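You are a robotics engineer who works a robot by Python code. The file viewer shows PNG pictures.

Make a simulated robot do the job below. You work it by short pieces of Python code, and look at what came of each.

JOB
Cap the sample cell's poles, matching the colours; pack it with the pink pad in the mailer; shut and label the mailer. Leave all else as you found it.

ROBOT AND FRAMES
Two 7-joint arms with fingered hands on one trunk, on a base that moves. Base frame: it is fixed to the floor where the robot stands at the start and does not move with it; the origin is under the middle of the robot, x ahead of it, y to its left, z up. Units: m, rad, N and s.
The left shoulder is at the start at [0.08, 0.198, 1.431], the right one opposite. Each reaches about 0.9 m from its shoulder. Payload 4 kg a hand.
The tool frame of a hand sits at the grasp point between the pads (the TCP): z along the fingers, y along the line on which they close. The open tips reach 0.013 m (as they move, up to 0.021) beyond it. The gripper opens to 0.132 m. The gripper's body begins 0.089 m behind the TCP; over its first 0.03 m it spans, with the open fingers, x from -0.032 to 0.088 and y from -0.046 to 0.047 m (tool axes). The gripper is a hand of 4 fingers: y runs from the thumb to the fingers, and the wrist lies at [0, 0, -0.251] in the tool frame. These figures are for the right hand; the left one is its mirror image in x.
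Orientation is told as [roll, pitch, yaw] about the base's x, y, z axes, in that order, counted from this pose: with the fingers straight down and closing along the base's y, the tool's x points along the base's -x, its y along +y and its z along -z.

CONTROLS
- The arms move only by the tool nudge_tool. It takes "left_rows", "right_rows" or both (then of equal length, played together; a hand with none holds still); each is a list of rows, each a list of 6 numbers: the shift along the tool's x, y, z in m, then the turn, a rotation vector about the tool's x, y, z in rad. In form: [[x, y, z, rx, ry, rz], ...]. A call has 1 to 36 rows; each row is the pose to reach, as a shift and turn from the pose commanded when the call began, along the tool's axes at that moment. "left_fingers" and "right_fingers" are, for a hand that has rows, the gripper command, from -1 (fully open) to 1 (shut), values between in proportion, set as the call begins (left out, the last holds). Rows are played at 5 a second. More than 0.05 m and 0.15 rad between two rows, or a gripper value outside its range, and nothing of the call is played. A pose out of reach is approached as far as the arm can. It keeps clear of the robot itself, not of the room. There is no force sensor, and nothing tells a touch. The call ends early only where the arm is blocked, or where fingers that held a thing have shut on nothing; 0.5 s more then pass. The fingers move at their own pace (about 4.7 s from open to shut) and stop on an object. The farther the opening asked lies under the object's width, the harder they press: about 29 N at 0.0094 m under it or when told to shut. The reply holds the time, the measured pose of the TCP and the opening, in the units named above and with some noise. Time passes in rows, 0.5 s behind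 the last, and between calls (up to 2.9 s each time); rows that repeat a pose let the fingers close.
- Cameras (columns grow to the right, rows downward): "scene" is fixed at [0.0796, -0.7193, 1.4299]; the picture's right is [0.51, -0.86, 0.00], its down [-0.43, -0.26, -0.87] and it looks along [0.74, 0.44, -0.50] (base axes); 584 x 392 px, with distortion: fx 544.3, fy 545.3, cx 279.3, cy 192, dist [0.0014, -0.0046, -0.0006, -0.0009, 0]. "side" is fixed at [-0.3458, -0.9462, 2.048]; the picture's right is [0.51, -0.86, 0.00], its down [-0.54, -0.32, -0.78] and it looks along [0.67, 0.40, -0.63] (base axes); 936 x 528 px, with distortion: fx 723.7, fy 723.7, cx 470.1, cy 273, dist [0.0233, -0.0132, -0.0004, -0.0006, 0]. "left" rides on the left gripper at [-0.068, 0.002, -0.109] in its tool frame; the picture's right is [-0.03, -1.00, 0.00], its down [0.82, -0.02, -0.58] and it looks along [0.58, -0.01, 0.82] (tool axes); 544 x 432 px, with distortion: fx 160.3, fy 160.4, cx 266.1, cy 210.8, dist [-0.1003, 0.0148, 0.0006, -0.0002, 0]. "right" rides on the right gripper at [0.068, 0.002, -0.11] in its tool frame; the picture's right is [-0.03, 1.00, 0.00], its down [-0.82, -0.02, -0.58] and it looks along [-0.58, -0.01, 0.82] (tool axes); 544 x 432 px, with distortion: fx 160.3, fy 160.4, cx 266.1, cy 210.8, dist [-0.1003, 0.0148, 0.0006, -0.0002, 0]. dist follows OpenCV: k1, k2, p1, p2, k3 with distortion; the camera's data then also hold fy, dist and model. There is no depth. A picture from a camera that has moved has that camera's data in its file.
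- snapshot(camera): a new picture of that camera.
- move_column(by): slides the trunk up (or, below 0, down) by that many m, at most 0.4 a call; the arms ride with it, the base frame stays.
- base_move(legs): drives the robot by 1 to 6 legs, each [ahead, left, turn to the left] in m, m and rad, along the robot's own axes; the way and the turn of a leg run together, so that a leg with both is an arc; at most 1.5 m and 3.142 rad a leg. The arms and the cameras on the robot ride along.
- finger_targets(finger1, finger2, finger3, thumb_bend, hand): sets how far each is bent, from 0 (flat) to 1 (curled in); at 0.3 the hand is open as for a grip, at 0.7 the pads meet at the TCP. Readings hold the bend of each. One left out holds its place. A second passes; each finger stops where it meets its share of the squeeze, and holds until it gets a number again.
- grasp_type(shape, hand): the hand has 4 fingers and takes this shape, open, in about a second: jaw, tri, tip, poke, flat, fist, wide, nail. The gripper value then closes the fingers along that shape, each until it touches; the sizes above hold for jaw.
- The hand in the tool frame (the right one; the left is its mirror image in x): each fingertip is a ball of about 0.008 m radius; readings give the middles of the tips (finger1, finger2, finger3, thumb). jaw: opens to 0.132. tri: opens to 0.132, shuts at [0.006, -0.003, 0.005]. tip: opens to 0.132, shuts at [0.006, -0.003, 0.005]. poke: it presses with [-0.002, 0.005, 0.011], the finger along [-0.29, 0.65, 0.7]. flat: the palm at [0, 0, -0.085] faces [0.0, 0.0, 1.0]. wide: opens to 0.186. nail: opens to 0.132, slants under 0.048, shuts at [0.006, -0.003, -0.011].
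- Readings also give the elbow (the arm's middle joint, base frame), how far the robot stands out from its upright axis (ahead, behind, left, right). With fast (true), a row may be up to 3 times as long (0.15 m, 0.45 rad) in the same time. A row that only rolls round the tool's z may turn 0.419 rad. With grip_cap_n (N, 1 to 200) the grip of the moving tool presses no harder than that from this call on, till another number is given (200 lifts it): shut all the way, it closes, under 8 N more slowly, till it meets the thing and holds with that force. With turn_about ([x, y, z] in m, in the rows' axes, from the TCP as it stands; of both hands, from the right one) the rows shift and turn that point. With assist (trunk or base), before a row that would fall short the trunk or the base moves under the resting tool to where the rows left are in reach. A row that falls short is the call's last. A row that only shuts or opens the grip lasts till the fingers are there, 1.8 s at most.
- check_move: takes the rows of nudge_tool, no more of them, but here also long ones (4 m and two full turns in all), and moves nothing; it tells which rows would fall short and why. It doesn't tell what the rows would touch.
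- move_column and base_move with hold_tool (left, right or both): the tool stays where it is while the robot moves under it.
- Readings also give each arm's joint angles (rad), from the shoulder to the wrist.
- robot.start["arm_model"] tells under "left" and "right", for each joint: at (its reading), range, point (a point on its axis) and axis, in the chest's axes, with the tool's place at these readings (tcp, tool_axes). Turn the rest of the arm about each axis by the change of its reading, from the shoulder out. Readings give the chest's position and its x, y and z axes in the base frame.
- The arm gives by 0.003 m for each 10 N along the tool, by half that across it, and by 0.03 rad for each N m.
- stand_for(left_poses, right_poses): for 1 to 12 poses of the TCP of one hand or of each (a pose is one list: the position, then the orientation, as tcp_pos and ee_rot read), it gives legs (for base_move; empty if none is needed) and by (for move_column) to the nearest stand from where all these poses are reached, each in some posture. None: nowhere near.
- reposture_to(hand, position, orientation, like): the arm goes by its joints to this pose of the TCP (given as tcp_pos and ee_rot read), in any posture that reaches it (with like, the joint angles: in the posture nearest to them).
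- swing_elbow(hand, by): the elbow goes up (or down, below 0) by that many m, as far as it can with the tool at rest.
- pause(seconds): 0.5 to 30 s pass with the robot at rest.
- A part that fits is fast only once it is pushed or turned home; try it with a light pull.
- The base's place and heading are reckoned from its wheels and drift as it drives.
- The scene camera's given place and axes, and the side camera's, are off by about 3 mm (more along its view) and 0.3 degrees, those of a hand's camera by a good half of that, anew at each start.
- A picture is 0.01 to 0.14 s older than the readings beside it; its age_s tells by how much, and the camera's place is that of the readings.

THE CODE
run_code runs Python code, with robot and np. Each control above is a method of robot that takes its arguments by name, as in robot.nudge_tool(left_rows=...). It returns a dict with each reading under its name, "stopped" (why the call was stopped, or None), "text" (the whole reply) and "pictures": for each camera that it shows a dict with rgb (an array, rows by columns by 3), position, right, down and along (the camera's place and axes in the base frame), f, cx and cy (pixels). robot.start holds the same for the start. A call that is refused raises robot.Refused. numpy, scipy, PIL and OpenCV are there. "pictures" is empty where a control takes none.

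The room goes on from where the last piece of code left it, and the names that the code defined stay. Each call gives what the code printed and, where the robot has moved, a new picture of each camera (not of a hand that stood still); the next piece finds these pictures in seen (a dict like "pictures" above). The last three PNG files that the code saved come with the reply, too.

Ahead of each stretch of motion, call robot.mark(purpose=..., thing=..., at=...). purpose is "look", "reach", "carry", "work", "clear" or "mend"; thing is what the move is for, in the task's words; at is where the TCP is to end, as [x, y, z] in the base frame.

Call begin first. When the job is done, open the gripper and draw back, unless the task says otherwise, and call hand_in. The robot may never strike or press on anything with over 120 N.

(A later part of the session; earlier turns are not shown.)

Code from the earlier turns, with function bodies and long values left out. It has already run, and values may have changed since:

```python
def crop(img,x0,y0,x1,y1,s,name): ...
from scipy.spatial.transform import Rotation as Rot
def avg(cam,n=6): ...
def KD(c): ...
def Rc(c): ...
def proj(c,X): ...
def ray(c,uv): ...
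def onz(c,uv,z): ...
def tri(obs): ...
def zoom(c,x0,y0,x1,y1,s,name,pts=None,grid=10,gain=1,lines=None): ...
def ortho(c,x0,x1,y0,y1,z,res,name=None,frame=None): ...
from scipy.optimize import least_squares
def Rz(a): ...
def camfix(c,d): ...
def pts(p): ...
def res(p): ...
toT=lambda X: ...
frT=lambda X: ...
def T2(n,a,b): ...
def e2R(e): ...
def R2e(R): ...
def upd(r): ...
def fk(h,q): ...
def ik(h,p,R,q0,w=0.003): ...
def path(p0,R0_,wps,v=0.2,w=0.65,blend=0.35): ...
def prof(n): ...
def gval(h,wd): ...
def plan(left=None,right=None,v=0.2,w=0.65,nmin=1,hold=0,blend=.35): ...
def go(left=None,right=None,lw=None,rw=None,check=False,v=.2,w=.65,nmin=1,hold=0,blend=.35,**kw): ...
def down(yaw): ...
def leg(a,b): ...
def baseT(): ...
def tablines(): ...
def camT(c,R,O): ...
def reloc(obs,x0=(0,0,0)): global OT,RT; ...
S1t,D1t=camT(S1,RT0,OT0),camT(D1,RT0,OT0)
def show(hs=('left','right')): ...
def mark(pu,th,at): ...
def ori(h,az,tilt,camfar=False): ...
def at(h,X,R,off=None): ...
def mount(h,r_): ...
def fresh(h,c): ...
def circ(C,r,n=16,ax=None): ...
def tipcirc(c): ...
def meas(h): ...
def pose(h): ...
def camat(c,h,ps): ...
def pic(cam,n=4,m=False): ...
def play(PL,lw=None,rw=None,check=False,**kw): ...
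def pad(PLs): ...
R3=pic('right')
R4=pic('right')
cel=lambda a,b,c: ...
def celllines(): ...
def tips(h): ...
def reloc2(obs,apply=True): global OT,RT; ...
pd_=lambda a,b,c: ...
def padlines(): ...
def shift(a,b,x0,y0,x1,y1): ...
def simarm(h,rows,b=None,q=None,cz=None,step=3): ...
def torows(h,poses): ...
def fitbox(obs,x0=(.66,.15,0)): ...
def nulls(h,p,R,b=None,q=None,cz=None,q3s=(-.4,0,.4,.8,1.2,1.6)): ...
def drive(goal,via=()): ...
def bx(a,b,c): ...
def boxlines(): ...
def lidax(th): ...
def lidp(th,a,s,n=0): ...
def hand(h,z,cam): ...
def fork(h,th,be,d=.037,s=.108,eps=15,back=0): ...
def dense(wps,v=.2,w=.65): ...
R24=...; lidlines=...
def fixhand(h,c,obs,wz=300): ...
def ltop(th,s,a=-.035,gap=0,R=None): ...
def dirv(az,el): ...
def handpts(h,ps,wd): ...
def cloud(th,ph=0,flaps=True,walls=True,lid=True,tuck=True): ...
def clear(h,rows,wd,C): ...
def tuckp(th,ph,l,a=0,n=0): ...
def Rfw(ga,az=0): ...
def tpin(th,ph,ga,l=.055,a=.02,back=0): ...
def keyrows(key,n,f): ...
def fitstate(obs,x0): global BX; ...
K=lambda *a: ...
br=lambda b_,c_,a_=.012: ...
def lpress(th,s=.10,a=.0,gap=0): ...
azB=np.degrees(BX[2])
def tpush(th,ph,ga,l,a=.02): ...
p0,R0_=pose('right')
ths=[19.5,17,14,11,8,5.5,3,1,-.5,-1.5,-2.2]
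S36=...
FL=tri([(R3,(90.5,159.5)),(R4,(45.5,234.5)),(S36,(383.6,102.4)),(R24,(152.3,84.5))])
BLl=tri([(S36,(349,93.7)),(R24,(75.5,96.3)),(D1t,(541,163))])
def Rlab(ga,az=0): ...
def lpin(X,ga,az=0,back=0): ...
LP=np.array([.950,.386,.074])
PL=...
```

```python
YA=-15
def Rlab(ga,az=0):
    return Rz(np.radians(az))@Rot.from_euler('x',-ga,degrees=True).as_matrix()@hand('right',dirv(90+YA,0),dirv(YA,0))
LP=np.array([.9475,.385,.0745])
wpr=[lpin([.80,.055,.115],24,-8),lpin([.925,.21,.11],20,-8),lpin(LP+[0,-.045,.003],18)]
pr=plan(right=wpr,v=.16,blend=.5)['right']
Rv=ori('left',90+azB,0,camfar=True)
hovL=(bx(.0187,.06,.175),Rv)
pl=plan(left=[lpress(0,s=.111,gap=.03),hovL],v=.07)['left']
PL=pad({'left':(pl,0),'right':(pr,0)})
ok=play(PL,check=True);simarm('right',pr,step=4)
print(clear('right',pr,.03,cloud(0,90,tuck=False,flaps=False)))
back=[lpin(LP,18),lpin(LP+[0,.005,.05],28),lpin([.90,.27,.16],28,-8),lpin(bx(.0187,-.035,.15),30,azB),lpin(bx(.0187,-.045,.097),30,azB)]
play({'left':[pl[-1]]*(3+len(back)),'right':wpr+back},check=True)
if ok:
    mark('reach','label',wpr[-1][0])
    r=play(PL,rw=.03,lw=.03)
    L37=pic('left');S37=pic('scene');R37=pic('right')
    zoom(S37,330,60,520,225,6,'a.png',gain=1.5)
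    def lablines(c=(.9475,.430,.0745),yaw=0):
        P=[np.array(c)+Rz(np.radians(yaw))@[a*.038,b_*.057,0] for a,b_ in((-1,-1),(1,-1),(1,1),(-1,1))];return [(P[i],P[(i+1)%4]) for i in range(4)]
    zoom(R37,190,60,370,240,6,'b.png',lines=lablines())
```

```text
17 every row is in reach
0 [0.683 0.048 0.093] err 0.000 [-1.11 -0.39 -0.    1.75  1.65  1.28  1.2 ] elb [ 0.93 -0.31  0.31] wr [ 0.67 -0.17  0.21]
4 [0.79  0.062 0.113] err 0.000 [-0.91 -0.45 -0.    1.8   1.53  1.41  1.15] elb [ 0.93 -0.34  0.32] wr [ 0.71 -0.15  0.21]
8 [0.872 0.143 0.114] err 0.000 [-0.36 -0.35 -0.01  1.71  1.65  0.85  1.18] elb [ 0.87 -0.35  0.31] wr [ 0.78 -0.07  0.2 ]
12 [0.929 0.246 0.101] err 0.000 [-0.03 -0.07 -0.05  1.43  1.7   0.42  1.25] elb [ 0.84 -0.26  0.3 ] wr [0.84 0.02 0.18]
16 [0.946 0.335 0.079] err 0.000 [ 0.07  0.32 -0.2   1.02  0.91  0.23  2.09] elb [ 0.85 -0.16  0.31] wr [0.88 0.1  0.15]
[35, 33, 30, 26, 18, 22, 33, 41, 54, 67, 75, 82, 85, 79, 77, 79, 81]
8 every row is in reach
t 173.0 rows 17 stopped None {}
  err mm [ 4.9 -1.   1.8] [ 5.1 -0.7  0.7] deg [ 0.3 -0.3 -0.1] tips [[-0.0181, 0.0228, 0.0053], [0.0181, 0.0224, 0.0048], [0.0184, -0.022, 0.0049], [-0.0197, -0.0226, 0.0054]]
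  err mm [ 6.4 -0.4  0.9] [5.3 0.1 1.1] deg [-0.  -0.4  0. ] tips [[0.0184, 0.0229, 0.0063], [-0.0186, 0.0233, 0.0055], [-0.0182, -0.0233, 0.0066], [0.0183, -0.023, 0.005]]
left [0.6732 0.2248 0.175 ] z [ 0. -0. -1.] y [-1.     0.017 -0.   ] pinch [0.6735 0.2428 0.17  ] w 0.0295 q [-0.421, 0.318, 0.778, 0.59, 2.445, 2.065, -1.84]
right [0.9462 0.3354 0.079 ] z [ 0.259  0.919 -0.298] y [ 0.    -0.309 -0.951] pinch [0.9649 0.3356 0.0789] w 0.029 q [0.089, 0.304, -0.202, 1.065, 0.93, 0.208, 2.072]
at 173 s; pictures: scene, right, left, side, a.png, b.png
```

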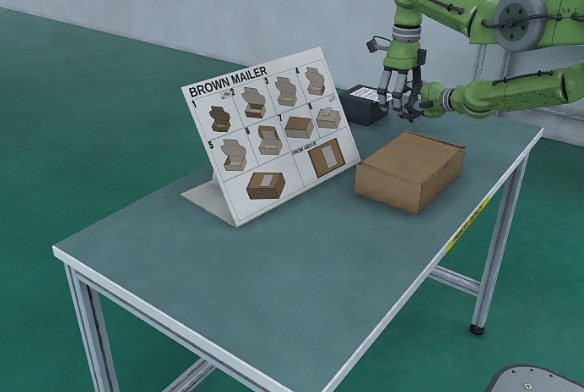

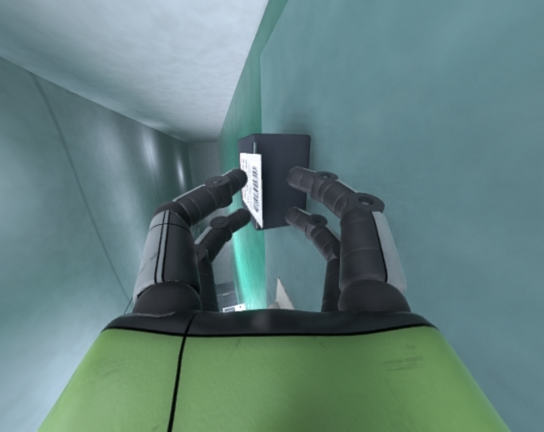

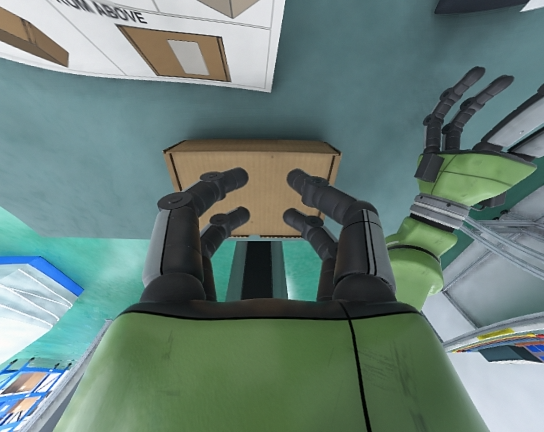

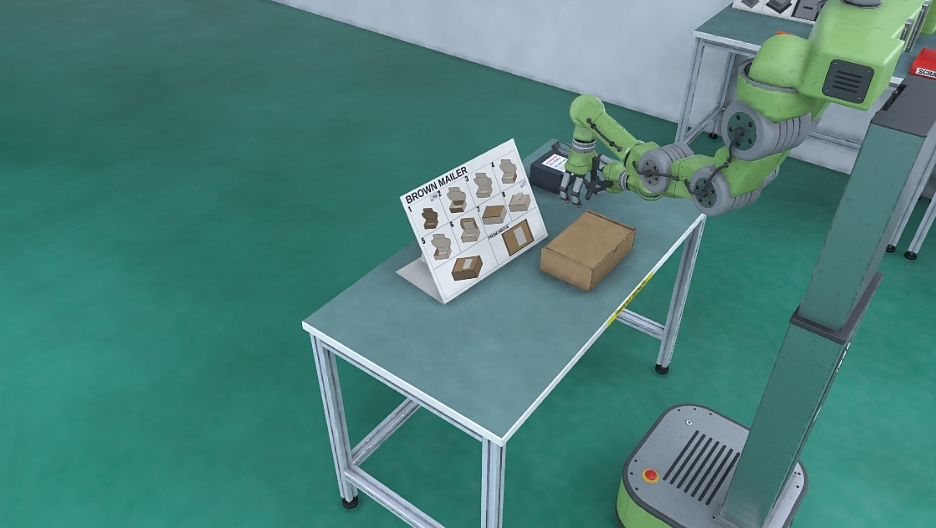

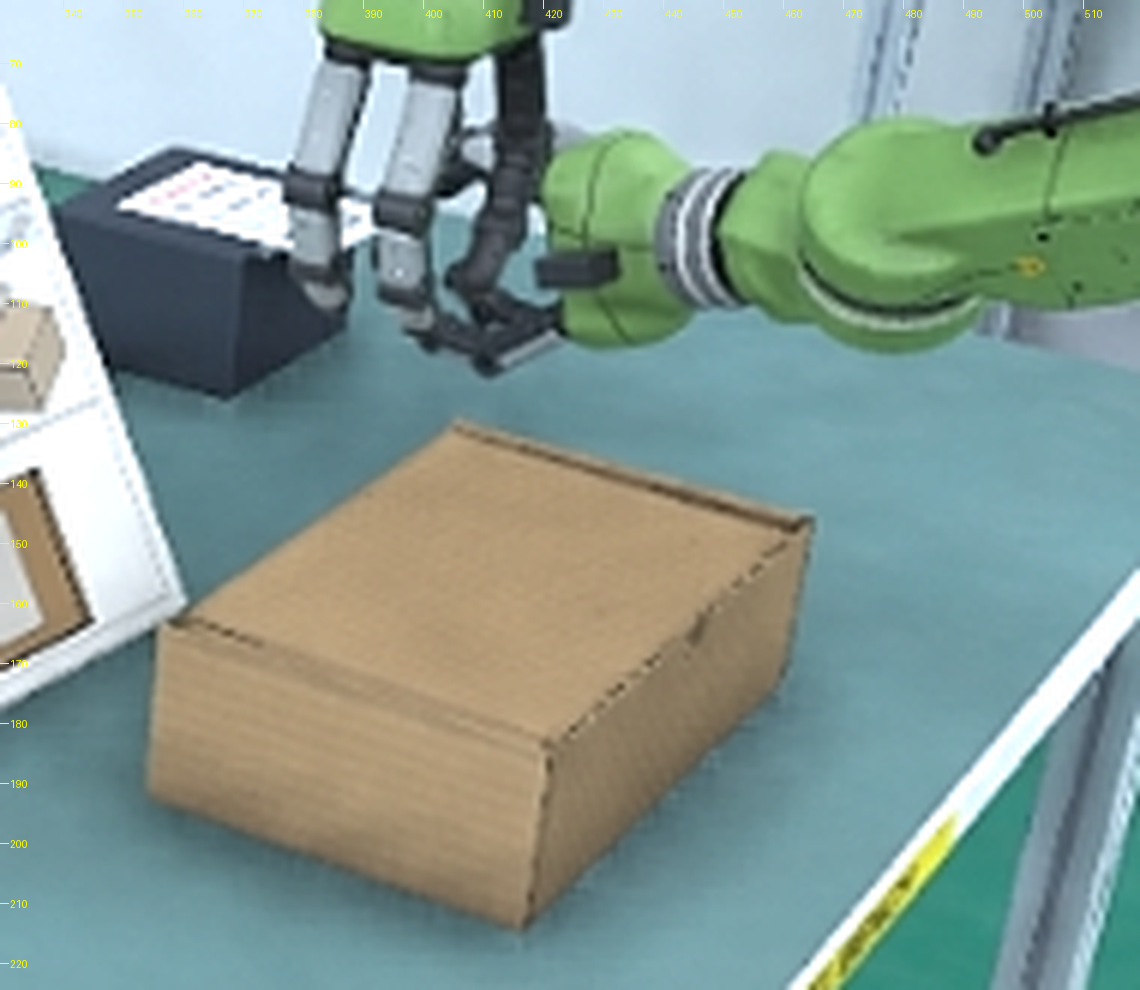

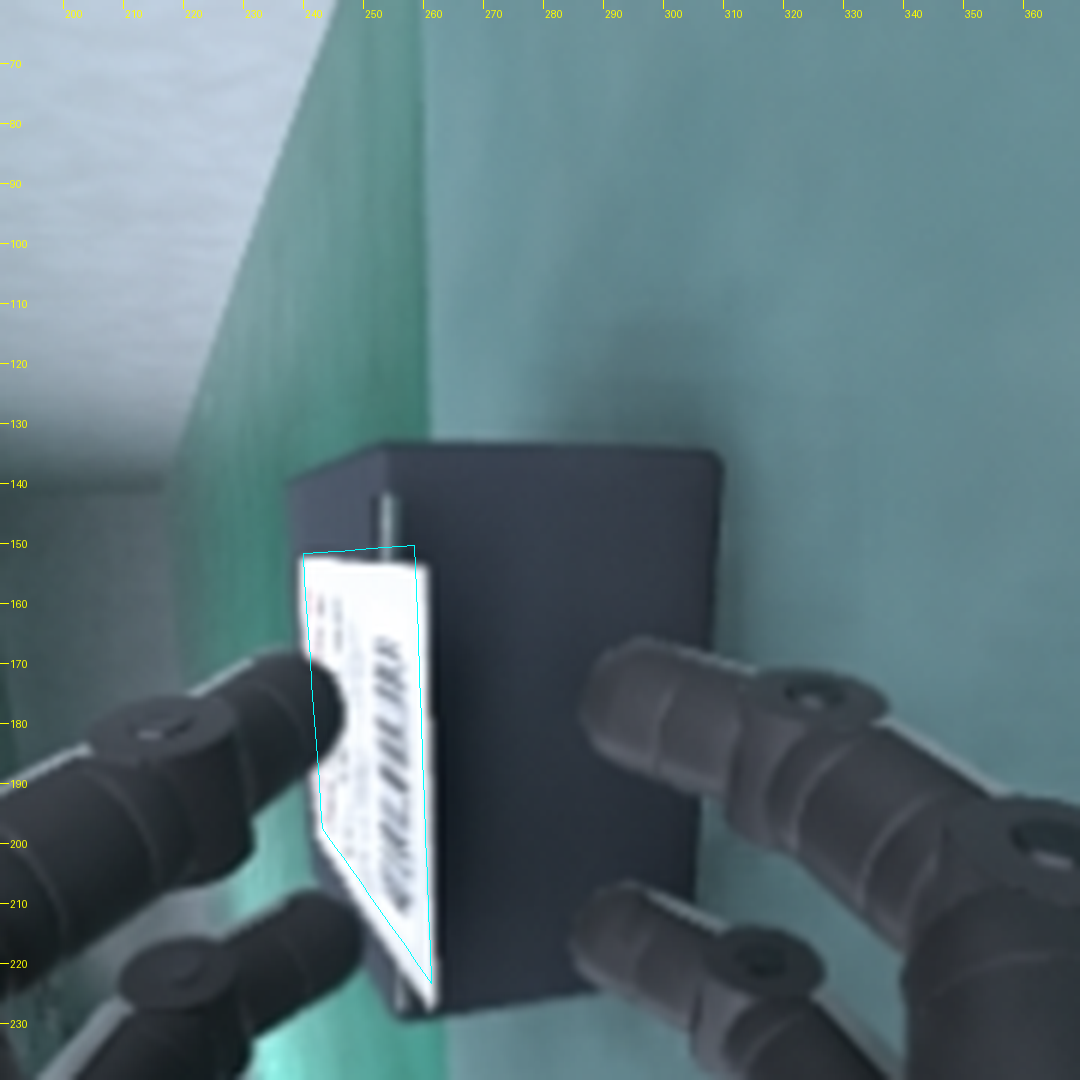

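```python
ob=[((1,-1),(260.5,153.5)),((-1,-1),(262,228.5)),((1,1),(239.3,152)),((-1,1),(242,199.5))]
def f(p):
    P=lambda a,b_:p[:3]+Rz(p[3])@[a*.038,b_*.057,0]
    return np.r_[np.concatenate([proj(R37,P(*k))[0]-uv for k,uv in ob]),(proj(R24,P(-1,-1))[0]-(152.3,84.5))*.5,(proj(R24,P(-1,1))[0]-(75.5,96.3))*.5]
s=least_squares(f,[.9475,.43,.0745,0]);print(s.x,np.degrees(s.x[3]),s.fun.round(1))
LC,LY=s.x[:3],np.degrees(s.x[3])
LP=LC+Rz(s.x[3])@[0,-.057+.013,0];print(LP)
t=lpin(LP,17,LY)
if go(right=[t],v=.06,check=True):
    mark('reach','label',t[0])
    r=go(right=[t],v=.06,rw=.016)
    R38=pic('right');L38=pic('left');S38=pic('scene')
    zoom(R38,200,125,340,260,8,'b.png',lines=lablines(LC,LY))
    print(tips('right'))
```

```text
[ 0.9459  0.4248  0.0757 -0.0259] -1.4832062058023119 [-1.2  0.3 -0.5 -0.9  0.6 -0.1  1.  -1.2  1.2  0.8  1.4  0. ]
[0.9447 0.3809 0.0757]
6 every row is in reach
t 174.7 rows 6 stopped None {}
  err mm [7.7 0.1 2.5] [ 6.5 -0.1  2.1] deg [ 0.2 -0.1 -0.1] tips [[0.0181, 0.0158, 0.0052], [-0.0178, 0.0165, 0.0054], [-0.018, -0.0159, 0.0061], [0.0195, -0.0175, 0.0055]]
right [0.9433 0.3763 0.0771] z [ 0.283  0.917 -0.282] y [-0.008 -0.292 -0.956] pinch [0.962 0.376 0.077] w 0.0166 q [0.056, 0.511, -0.23, 0.766, 0.642, 0.361, 2.325]
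[[0.962  0.3715 0.0619]
 [0.9277 0.3813 0.0584]
 [0.9279 0.3914 0.0892]
 [0.9637 0.3811 0.0938]]
at 175 s; pictures: scene, right, side, b.png
```

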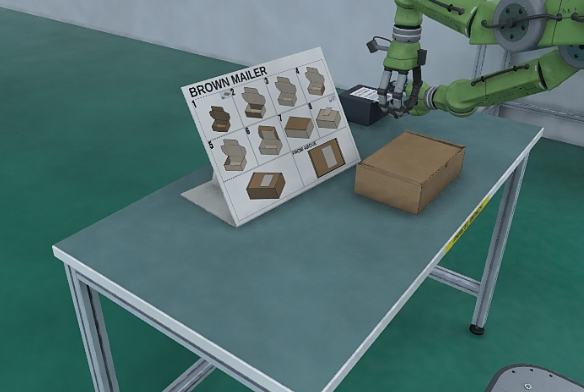

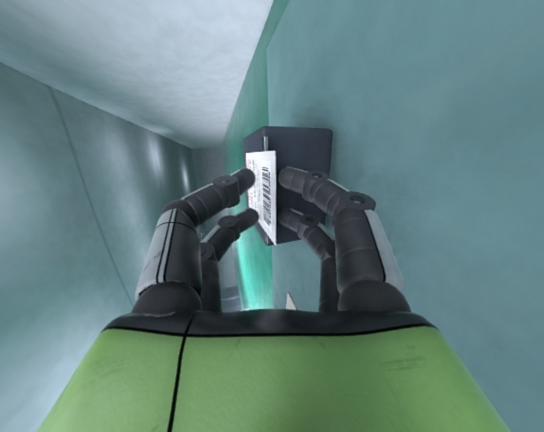

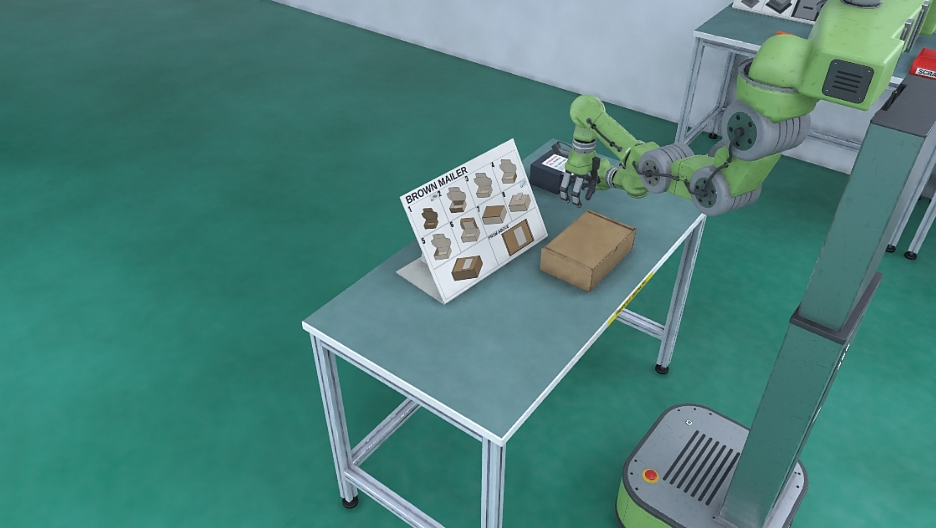

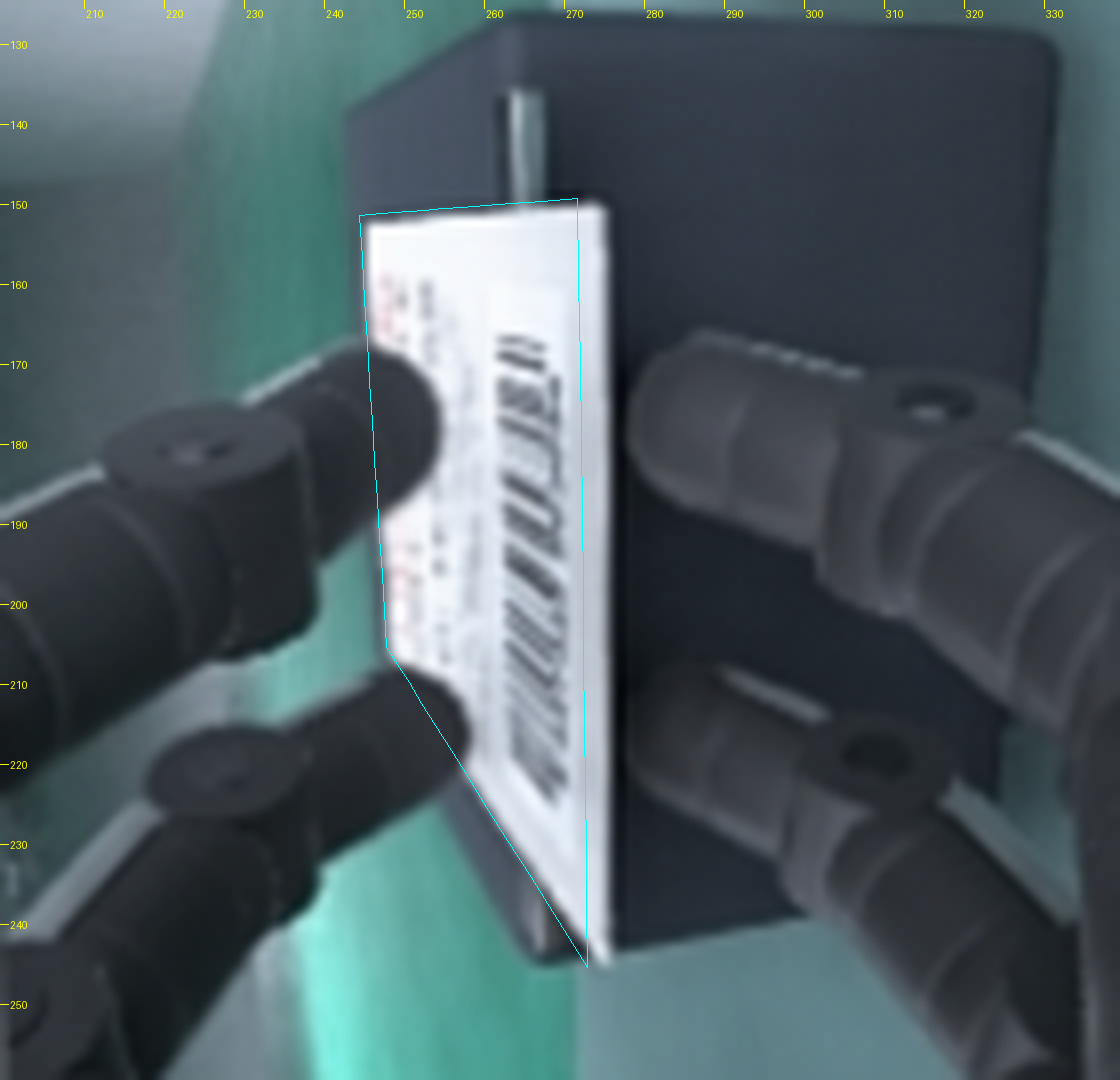

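```python
cs=pic('scene'); cr=pic('right'); cd=pic('side')
print(pose('right')[0], pose('left')[0])
import inspect
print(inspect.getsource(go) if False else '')
zoom(cr,140,60,420,330,3,'a.png')
zoom(cs,380,60,584,260,4,'b.png')
zoom(cd,400,60,800,360,2,'c.png')
print(tips('right'))
```

```text
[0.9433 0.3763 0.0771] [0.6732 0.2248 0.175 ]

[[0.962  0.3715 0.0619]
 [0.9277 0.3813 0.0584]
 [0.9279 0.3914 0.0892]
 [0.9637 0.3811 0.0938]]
at 175 s; pictures: a.png, b.png, c.png
```

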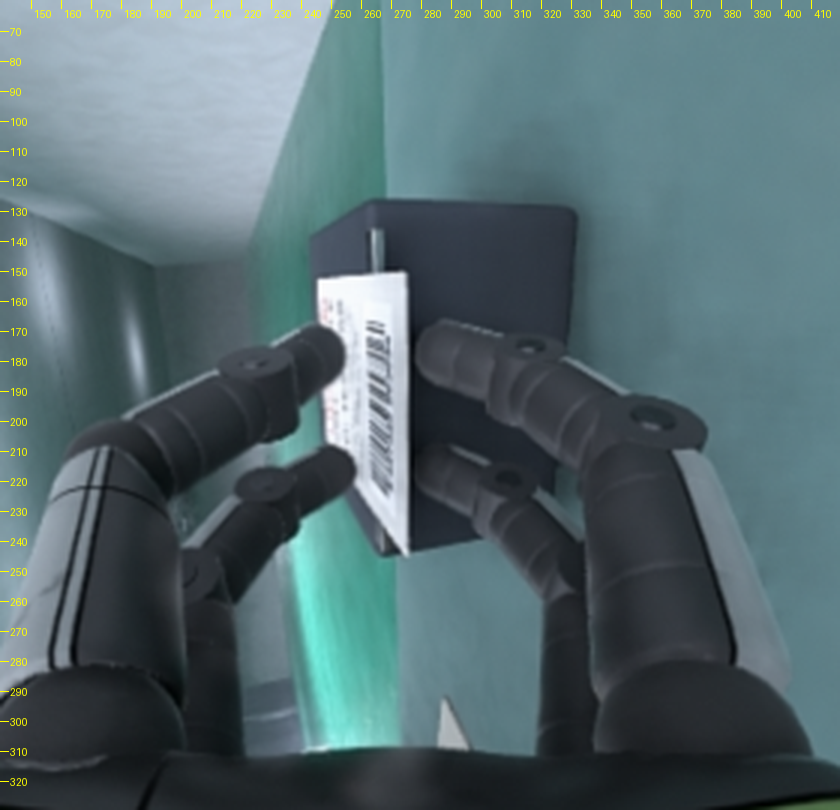

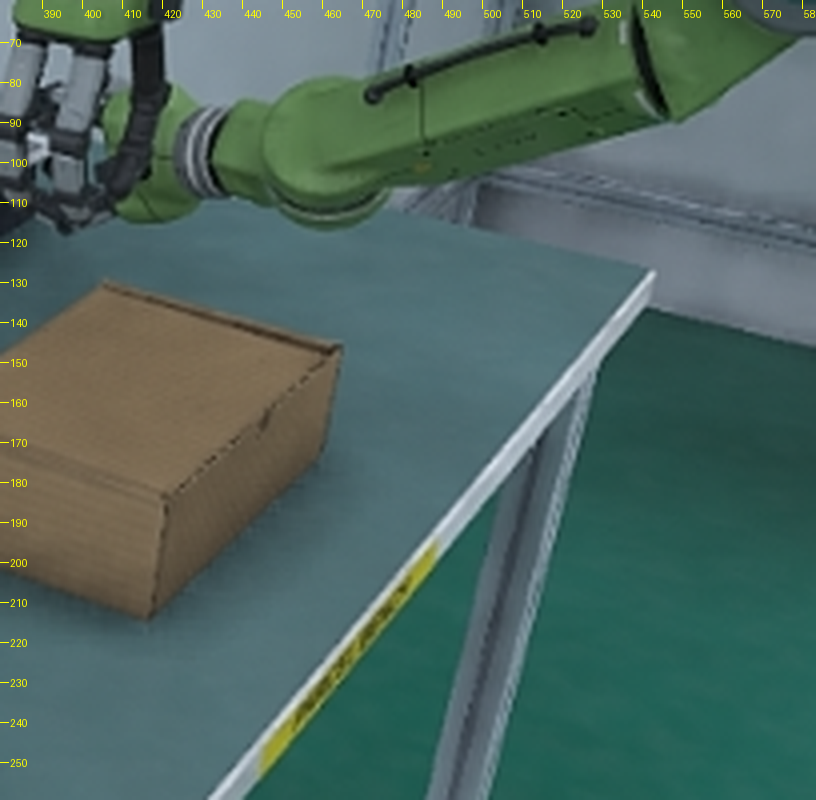

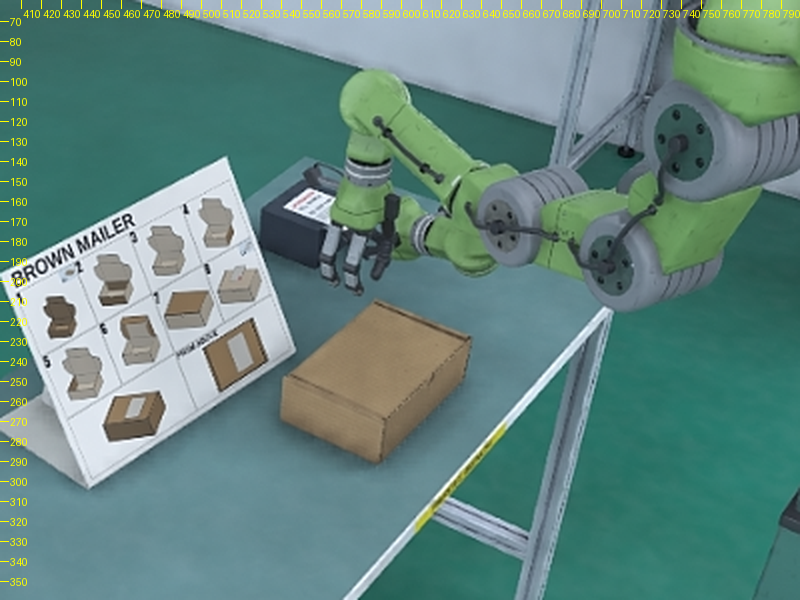

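```python
LP2=np.array(LP)+[0,0.0012,-0.001]
mark('reach','label',lpin(LP2,17,LY)[0])
r=go(right=[lpin(LP2,17,LY)],rw=0.0,nmin=3,hold=3,grip_cap_n=15)
print(r['text'][:600])
cr=pic('right')
zoom(cr,140,60,420,330,3,'a.png')
print(tips('right'))
```

```text
t 176.8 rows 6 stopped None {}
  err mm [6.9 0.3 4.4] [ 6.4 -0.2  2.4] deg [0.2 0.1 0.1] tips [[0.0181, 0.0065, 0.0045], [-0.0179, 0.0037, 0.0044], [-0.0182, -0.0072, 0.0049], [0.0188, -0.0057, 0.0038]]
right [0.9433 0.3775 0.0761] z [ 0.283  0.917 -0.282] y [-0.008 -0.292 -0.956] pinch [0.962  0.3772 0.076 ] w 0.0003 q [0.058, 0.522, -0.23, 0.747, 0.611, 0.367, 2.353]
time: 176.8
left_tcp_pos: [1.2517, -0.3675, 0.9741]
left_ee_rot: [-0.004, -0.006, 1.444]
left_gripper_width: 0.0295
left_shape: jaw
left_bend: [0.61, 0.61, 0.61, 0.61]
left_fingertips: [[-0.0181, 0.0228, 0.0053], [0.0181, 0.0224, 0.0048], [0.0184, -0.022, 0.0049], [-0.0197, -0.0226, 0.0054]]
left_joint angles: [-0.422, 0.319, 0.775, 0.59, 2.447, 2.063, -1.836]
left_elbow: [1.0881, -0.6311, 1.2288]
right_tcp_pos: [1.5376, -0.2442, 0.8785]
right_ee_rot: [-1.286, 0.074, 2.76]
right_gripper_width: 0.0003
right_shape: jaw
right_bend: [0.71, 0.72, 0.71, 0.72]
right_fingertips: [[0.0181, 0.0065, 0.00
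[[0.9619 0.3748 0.07  ]
 [0.9274 0.3853 0.07  ]
 [0.9273 0.389  0.0802]
 [0.9625 0.3775 0.0819]]
at 177 s; pictures: scene, right, side, a.png
```

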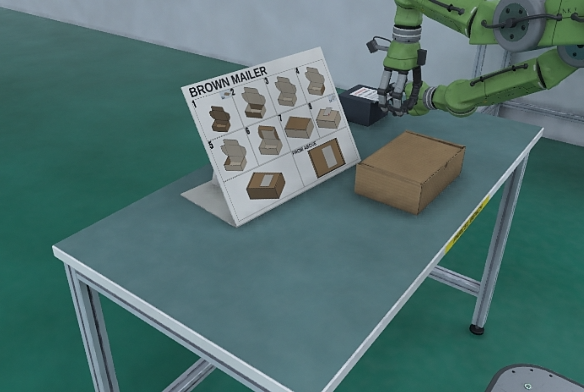

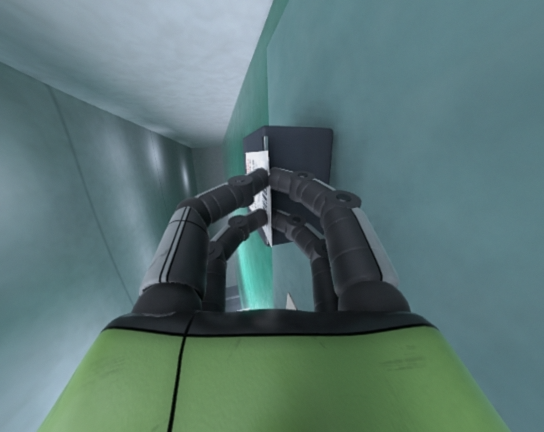

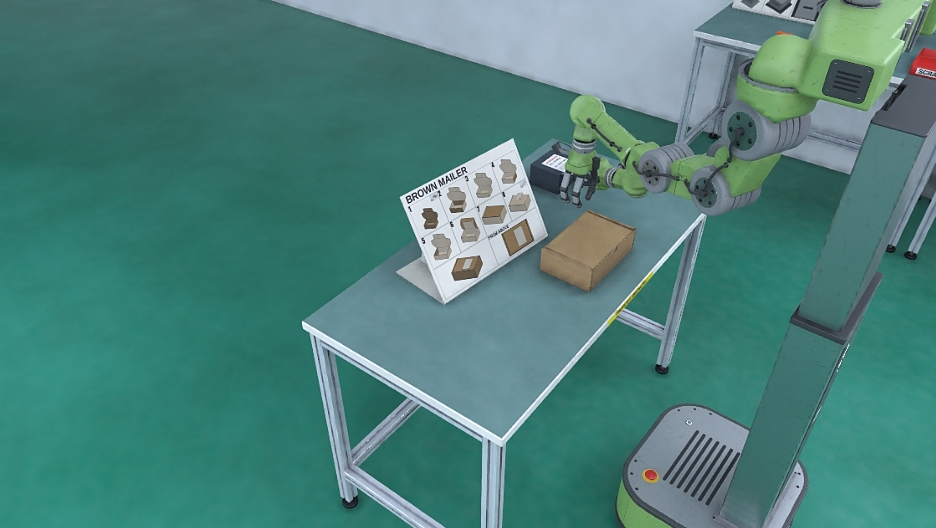

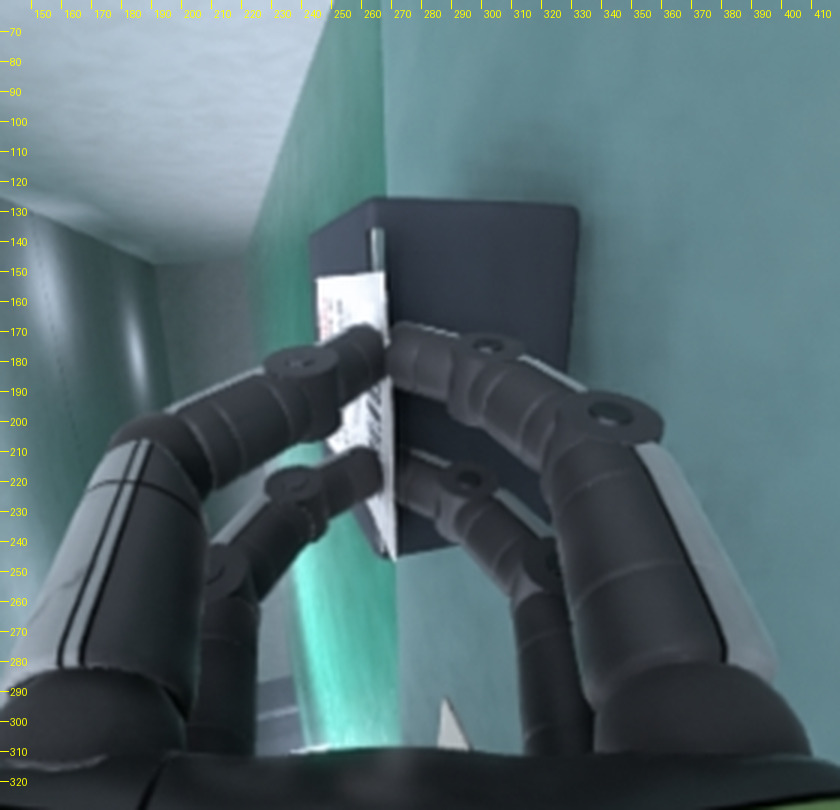

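```python
wp=[lpin(LP2+[0,.002,.012],19,LY),lpin(LP2+[0,.012,.05],27,LY),lpin(LP2+[0,.010,.08],28,LY)]
mark('carry','label',wp[-1][0])
r=go(right=wp,v=0.04,nmin=12)
cr=pic('right'); cs=pic('scene'); cd=pic('side'); cl=pic('left')
zoom(cr,140,60,420,330,3,'a.png')
zoom(cs,310,40,430,140,7,'b.png')
zoom(cd,500,100,640,220,6,'c.png')
```

```text
t 179.7 rows 13 stopped None {}
  err mm [ 7.2 -2.1  0.7] [ 6.8 -2.3  0.2] deg [ 0.1 -0.4  0. ] tips [[0.0181, 0.0065, 0.0045], [-0.0176, 0.0048, 0.0043], [-0.018, -0.0055, 0.0039], [0.0188, -0.0057, 0.0038]]
right [0.9433 0.3878 0.157 ] z [ 0.281  0.846 -0.453] y [-0.012 -0.469 -0.883] pinch [0.962  0.3875 0.1569] w 0.0003 q [0.051, 0.246, 0.115, 1.166, 2.515, 0.56, 0.26]
at 180 s; pictures: scene, right, side, a.png, b.png, c.png
```

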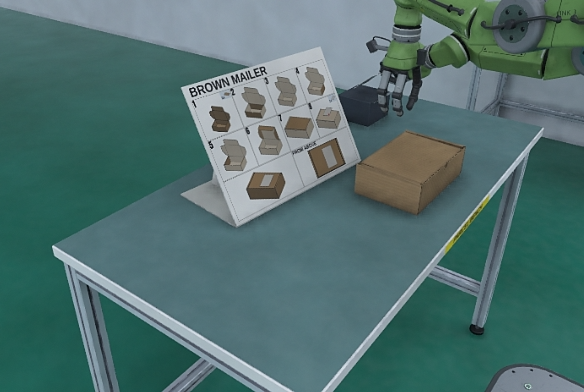

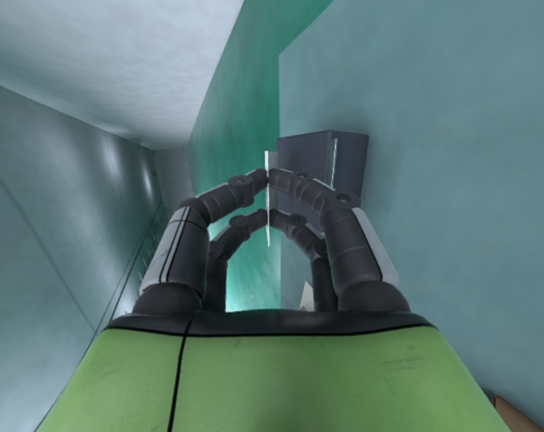

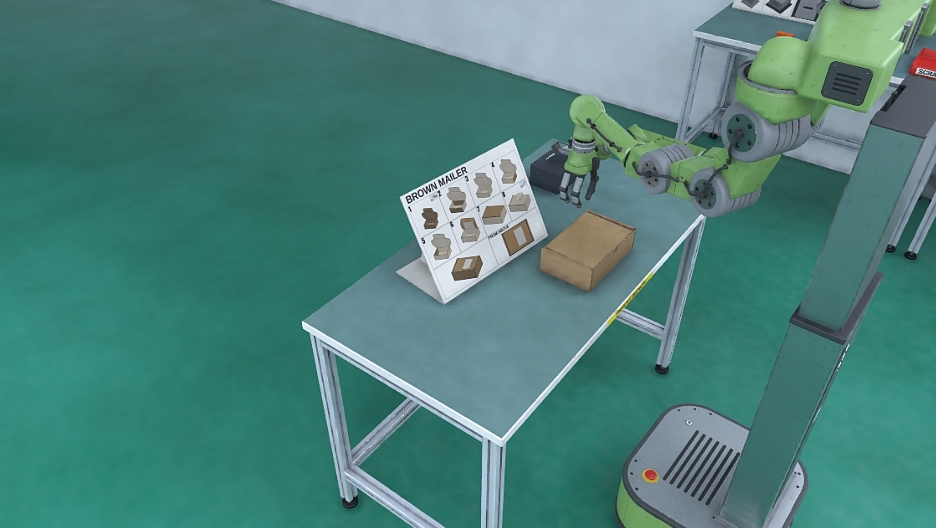

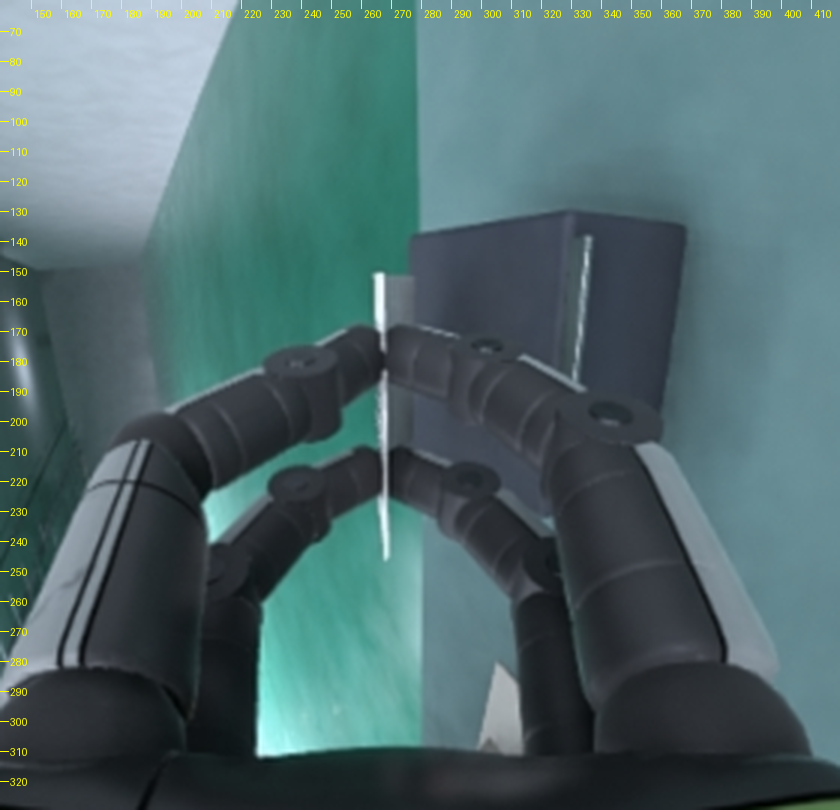

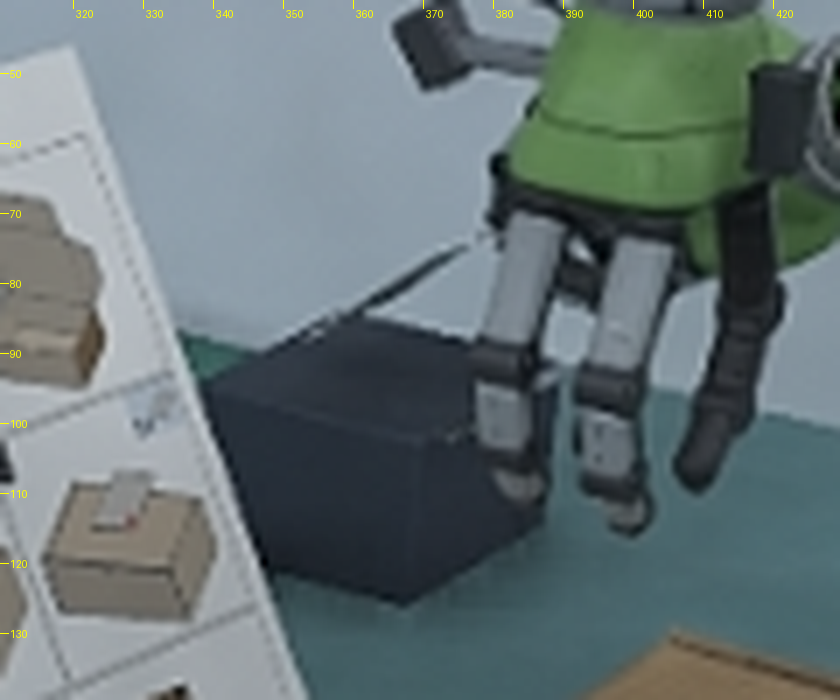

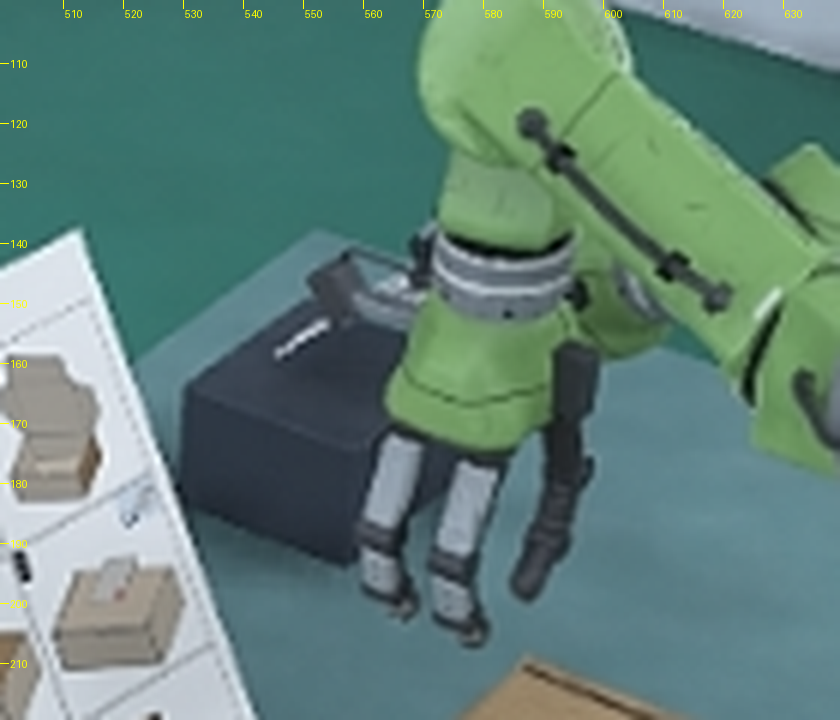

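```python
print([j['range'] for j in robot.start['arm_model']['right']['joints']] if 'joints' in robot.start['arm_model']['right'] else robot.start['arm_model']['right'].keys())
back=[lpin([.90,.27,.172],28,-8),lpin(bx(.06,-.04,.168),30,azB-3),lpin(bx(.0187,-.040,.155),30,azB)]
PL=plan(right=back,v=0.12)
print(len(PL['right']))
print(play(PL,None,None,check=True))
try:
    S=simarm('right',PL['right']); print(S)
except Exception as e: print('E',e)
zoom(cl,0,0,544,432,2,'a.png')
```

```text
dict_keys(['at', 'range', 'point', 'axis', 'slides', 'tcp', 'tool_axes'])
19
19 every row is in reach
True
0 [0.94  0.38  0.158] err 0.000 [0.03 0.24 0.11 1.17 2.47 0.58 0.31] elb [ 0.85 -0.13  0.32] wr [0.87 0.17 0.27]
3 [0.918 0.319 0.167] err 0.000 [-0.05  0.02  0.16  1.42  2.32  0.75  0.39] elb [ 0.84 -0.19  0.3 ] wr [0.83 0.11 0.28]
6 [0.884 0.259 0.173] err 0.000 [-0.19 -0.15  0.19  1.61  2.14  0.93  0.49] elb [ 0.84 -0.25  0.3 ] wr [0.79 0.05 0.29]
9 [0.83  0.213 0.173] err 0.000 [-0.39 -0.25  0.2   1.71  1.98  1.1   0.59] elb [ 0.85 -0.28  0.3 ] wr [0.74 0.01 0.29]
12 [0.773 0.169 0.172] err 0.000 [-0.62 -0.3   0.2   1.76  1.82  1.31  0.67] elb [ 0.86 -0.29  0.3 ] wr [ 0.69 -0.04  0.29]
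15 [0.717 0.125 0.17 ] err 0.000 [-0.87 -0.3   0.21  1.75  1.67  1.55  0.7 ] elb [ 0.87 -0.29  0.3 ] wr [ 0.64 -0.08  0.29]
18 [0.67  0.121 0.157] err 0.000 [-0.97 -0.22  0.19  1.66  1.64  1.58  0.75] elb [ 0.85 -0.27  0.3 ] wr [ 0.6  -0.09  0.28]
[-0.9663 -0.224   0.1926  1.6597  1.6445  1.5794  0.747 ]
at 180 s; pictures: scene, side, a.png
```

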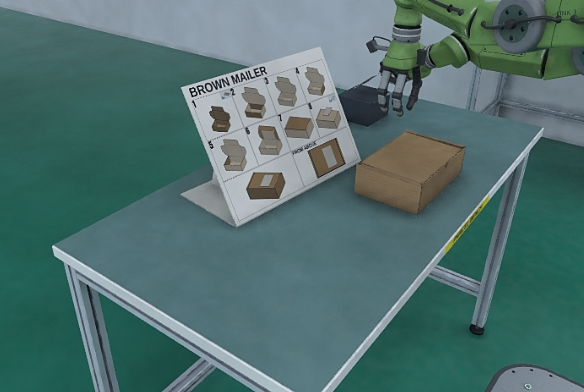

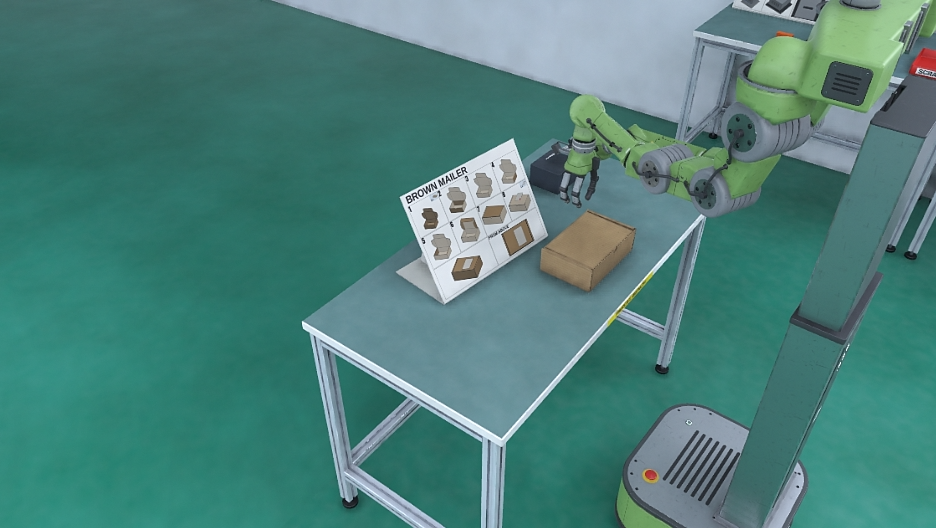

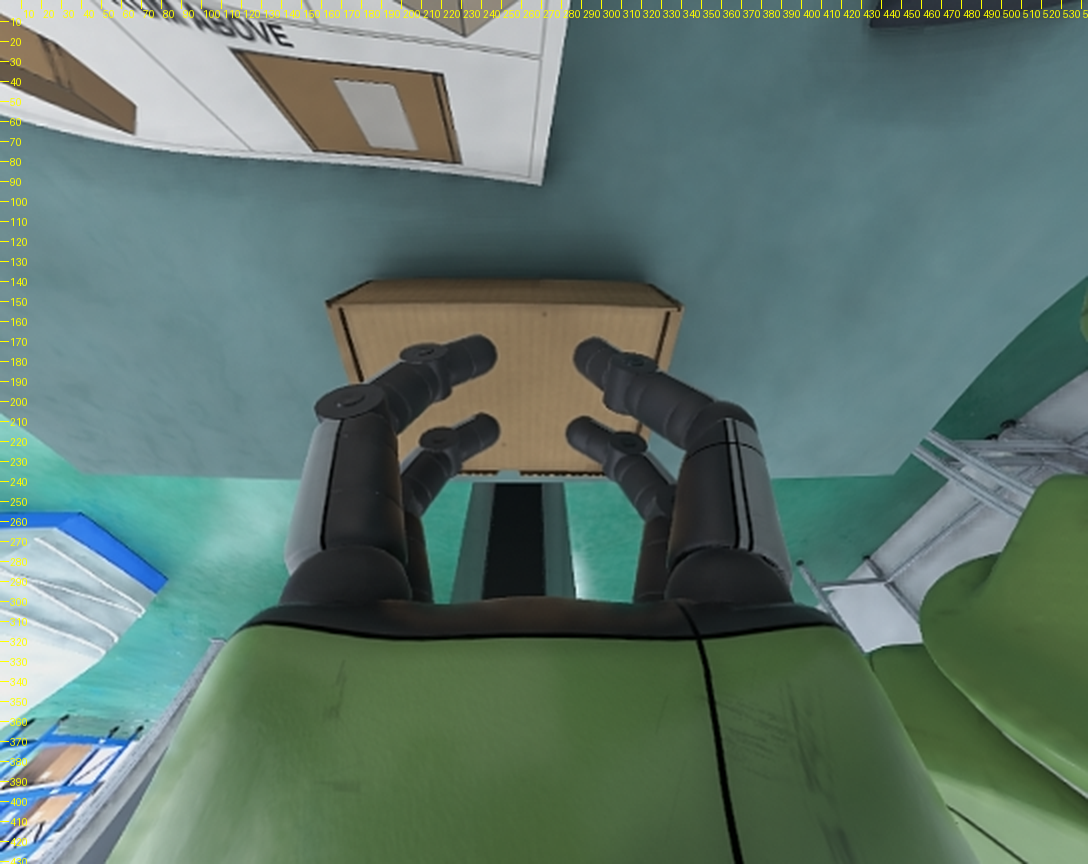

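```python
mark('carry','label',back[-1][0])
r=go(right=back,v=0.12)
cr=pic('right'); cs=pic('scene'); cd=pic('side'); cl=pic('left')
zoom(cl,150,110,370,300,4,'a.png')
zoom(cs,340,70,480,220,6,'b.png')
zoom(cd,530,170,660,300,6,'c.png')
```

```text
t 184.6 rows 19 stopped None {}
  err mm [ 6.7 -0.5  1.7] [ 5.2 -1.6  2.6] deg [-0.1 -0.1 -0. ] tips [[0.0181, 0.0065, 0.0045], [-0.0176, 0.0048, 0.0043], [-0.018, -0.0055, 0.0039], [0.0188, -0.0057, 0.0038]]
right [0.6701 0.1207 0.1574] z [ 0.273  0.832 -0.483] y [-0.009 -0.5   -0.866] pinch [0.6888 0.1205 0.1573] w 0.0003 q [-0.962, -0.264, 0.234, 1.667, 1.646, 1.583, 0.737]
at 185 s; pictures: scene, right, side, a.png, b.png, c.png
```

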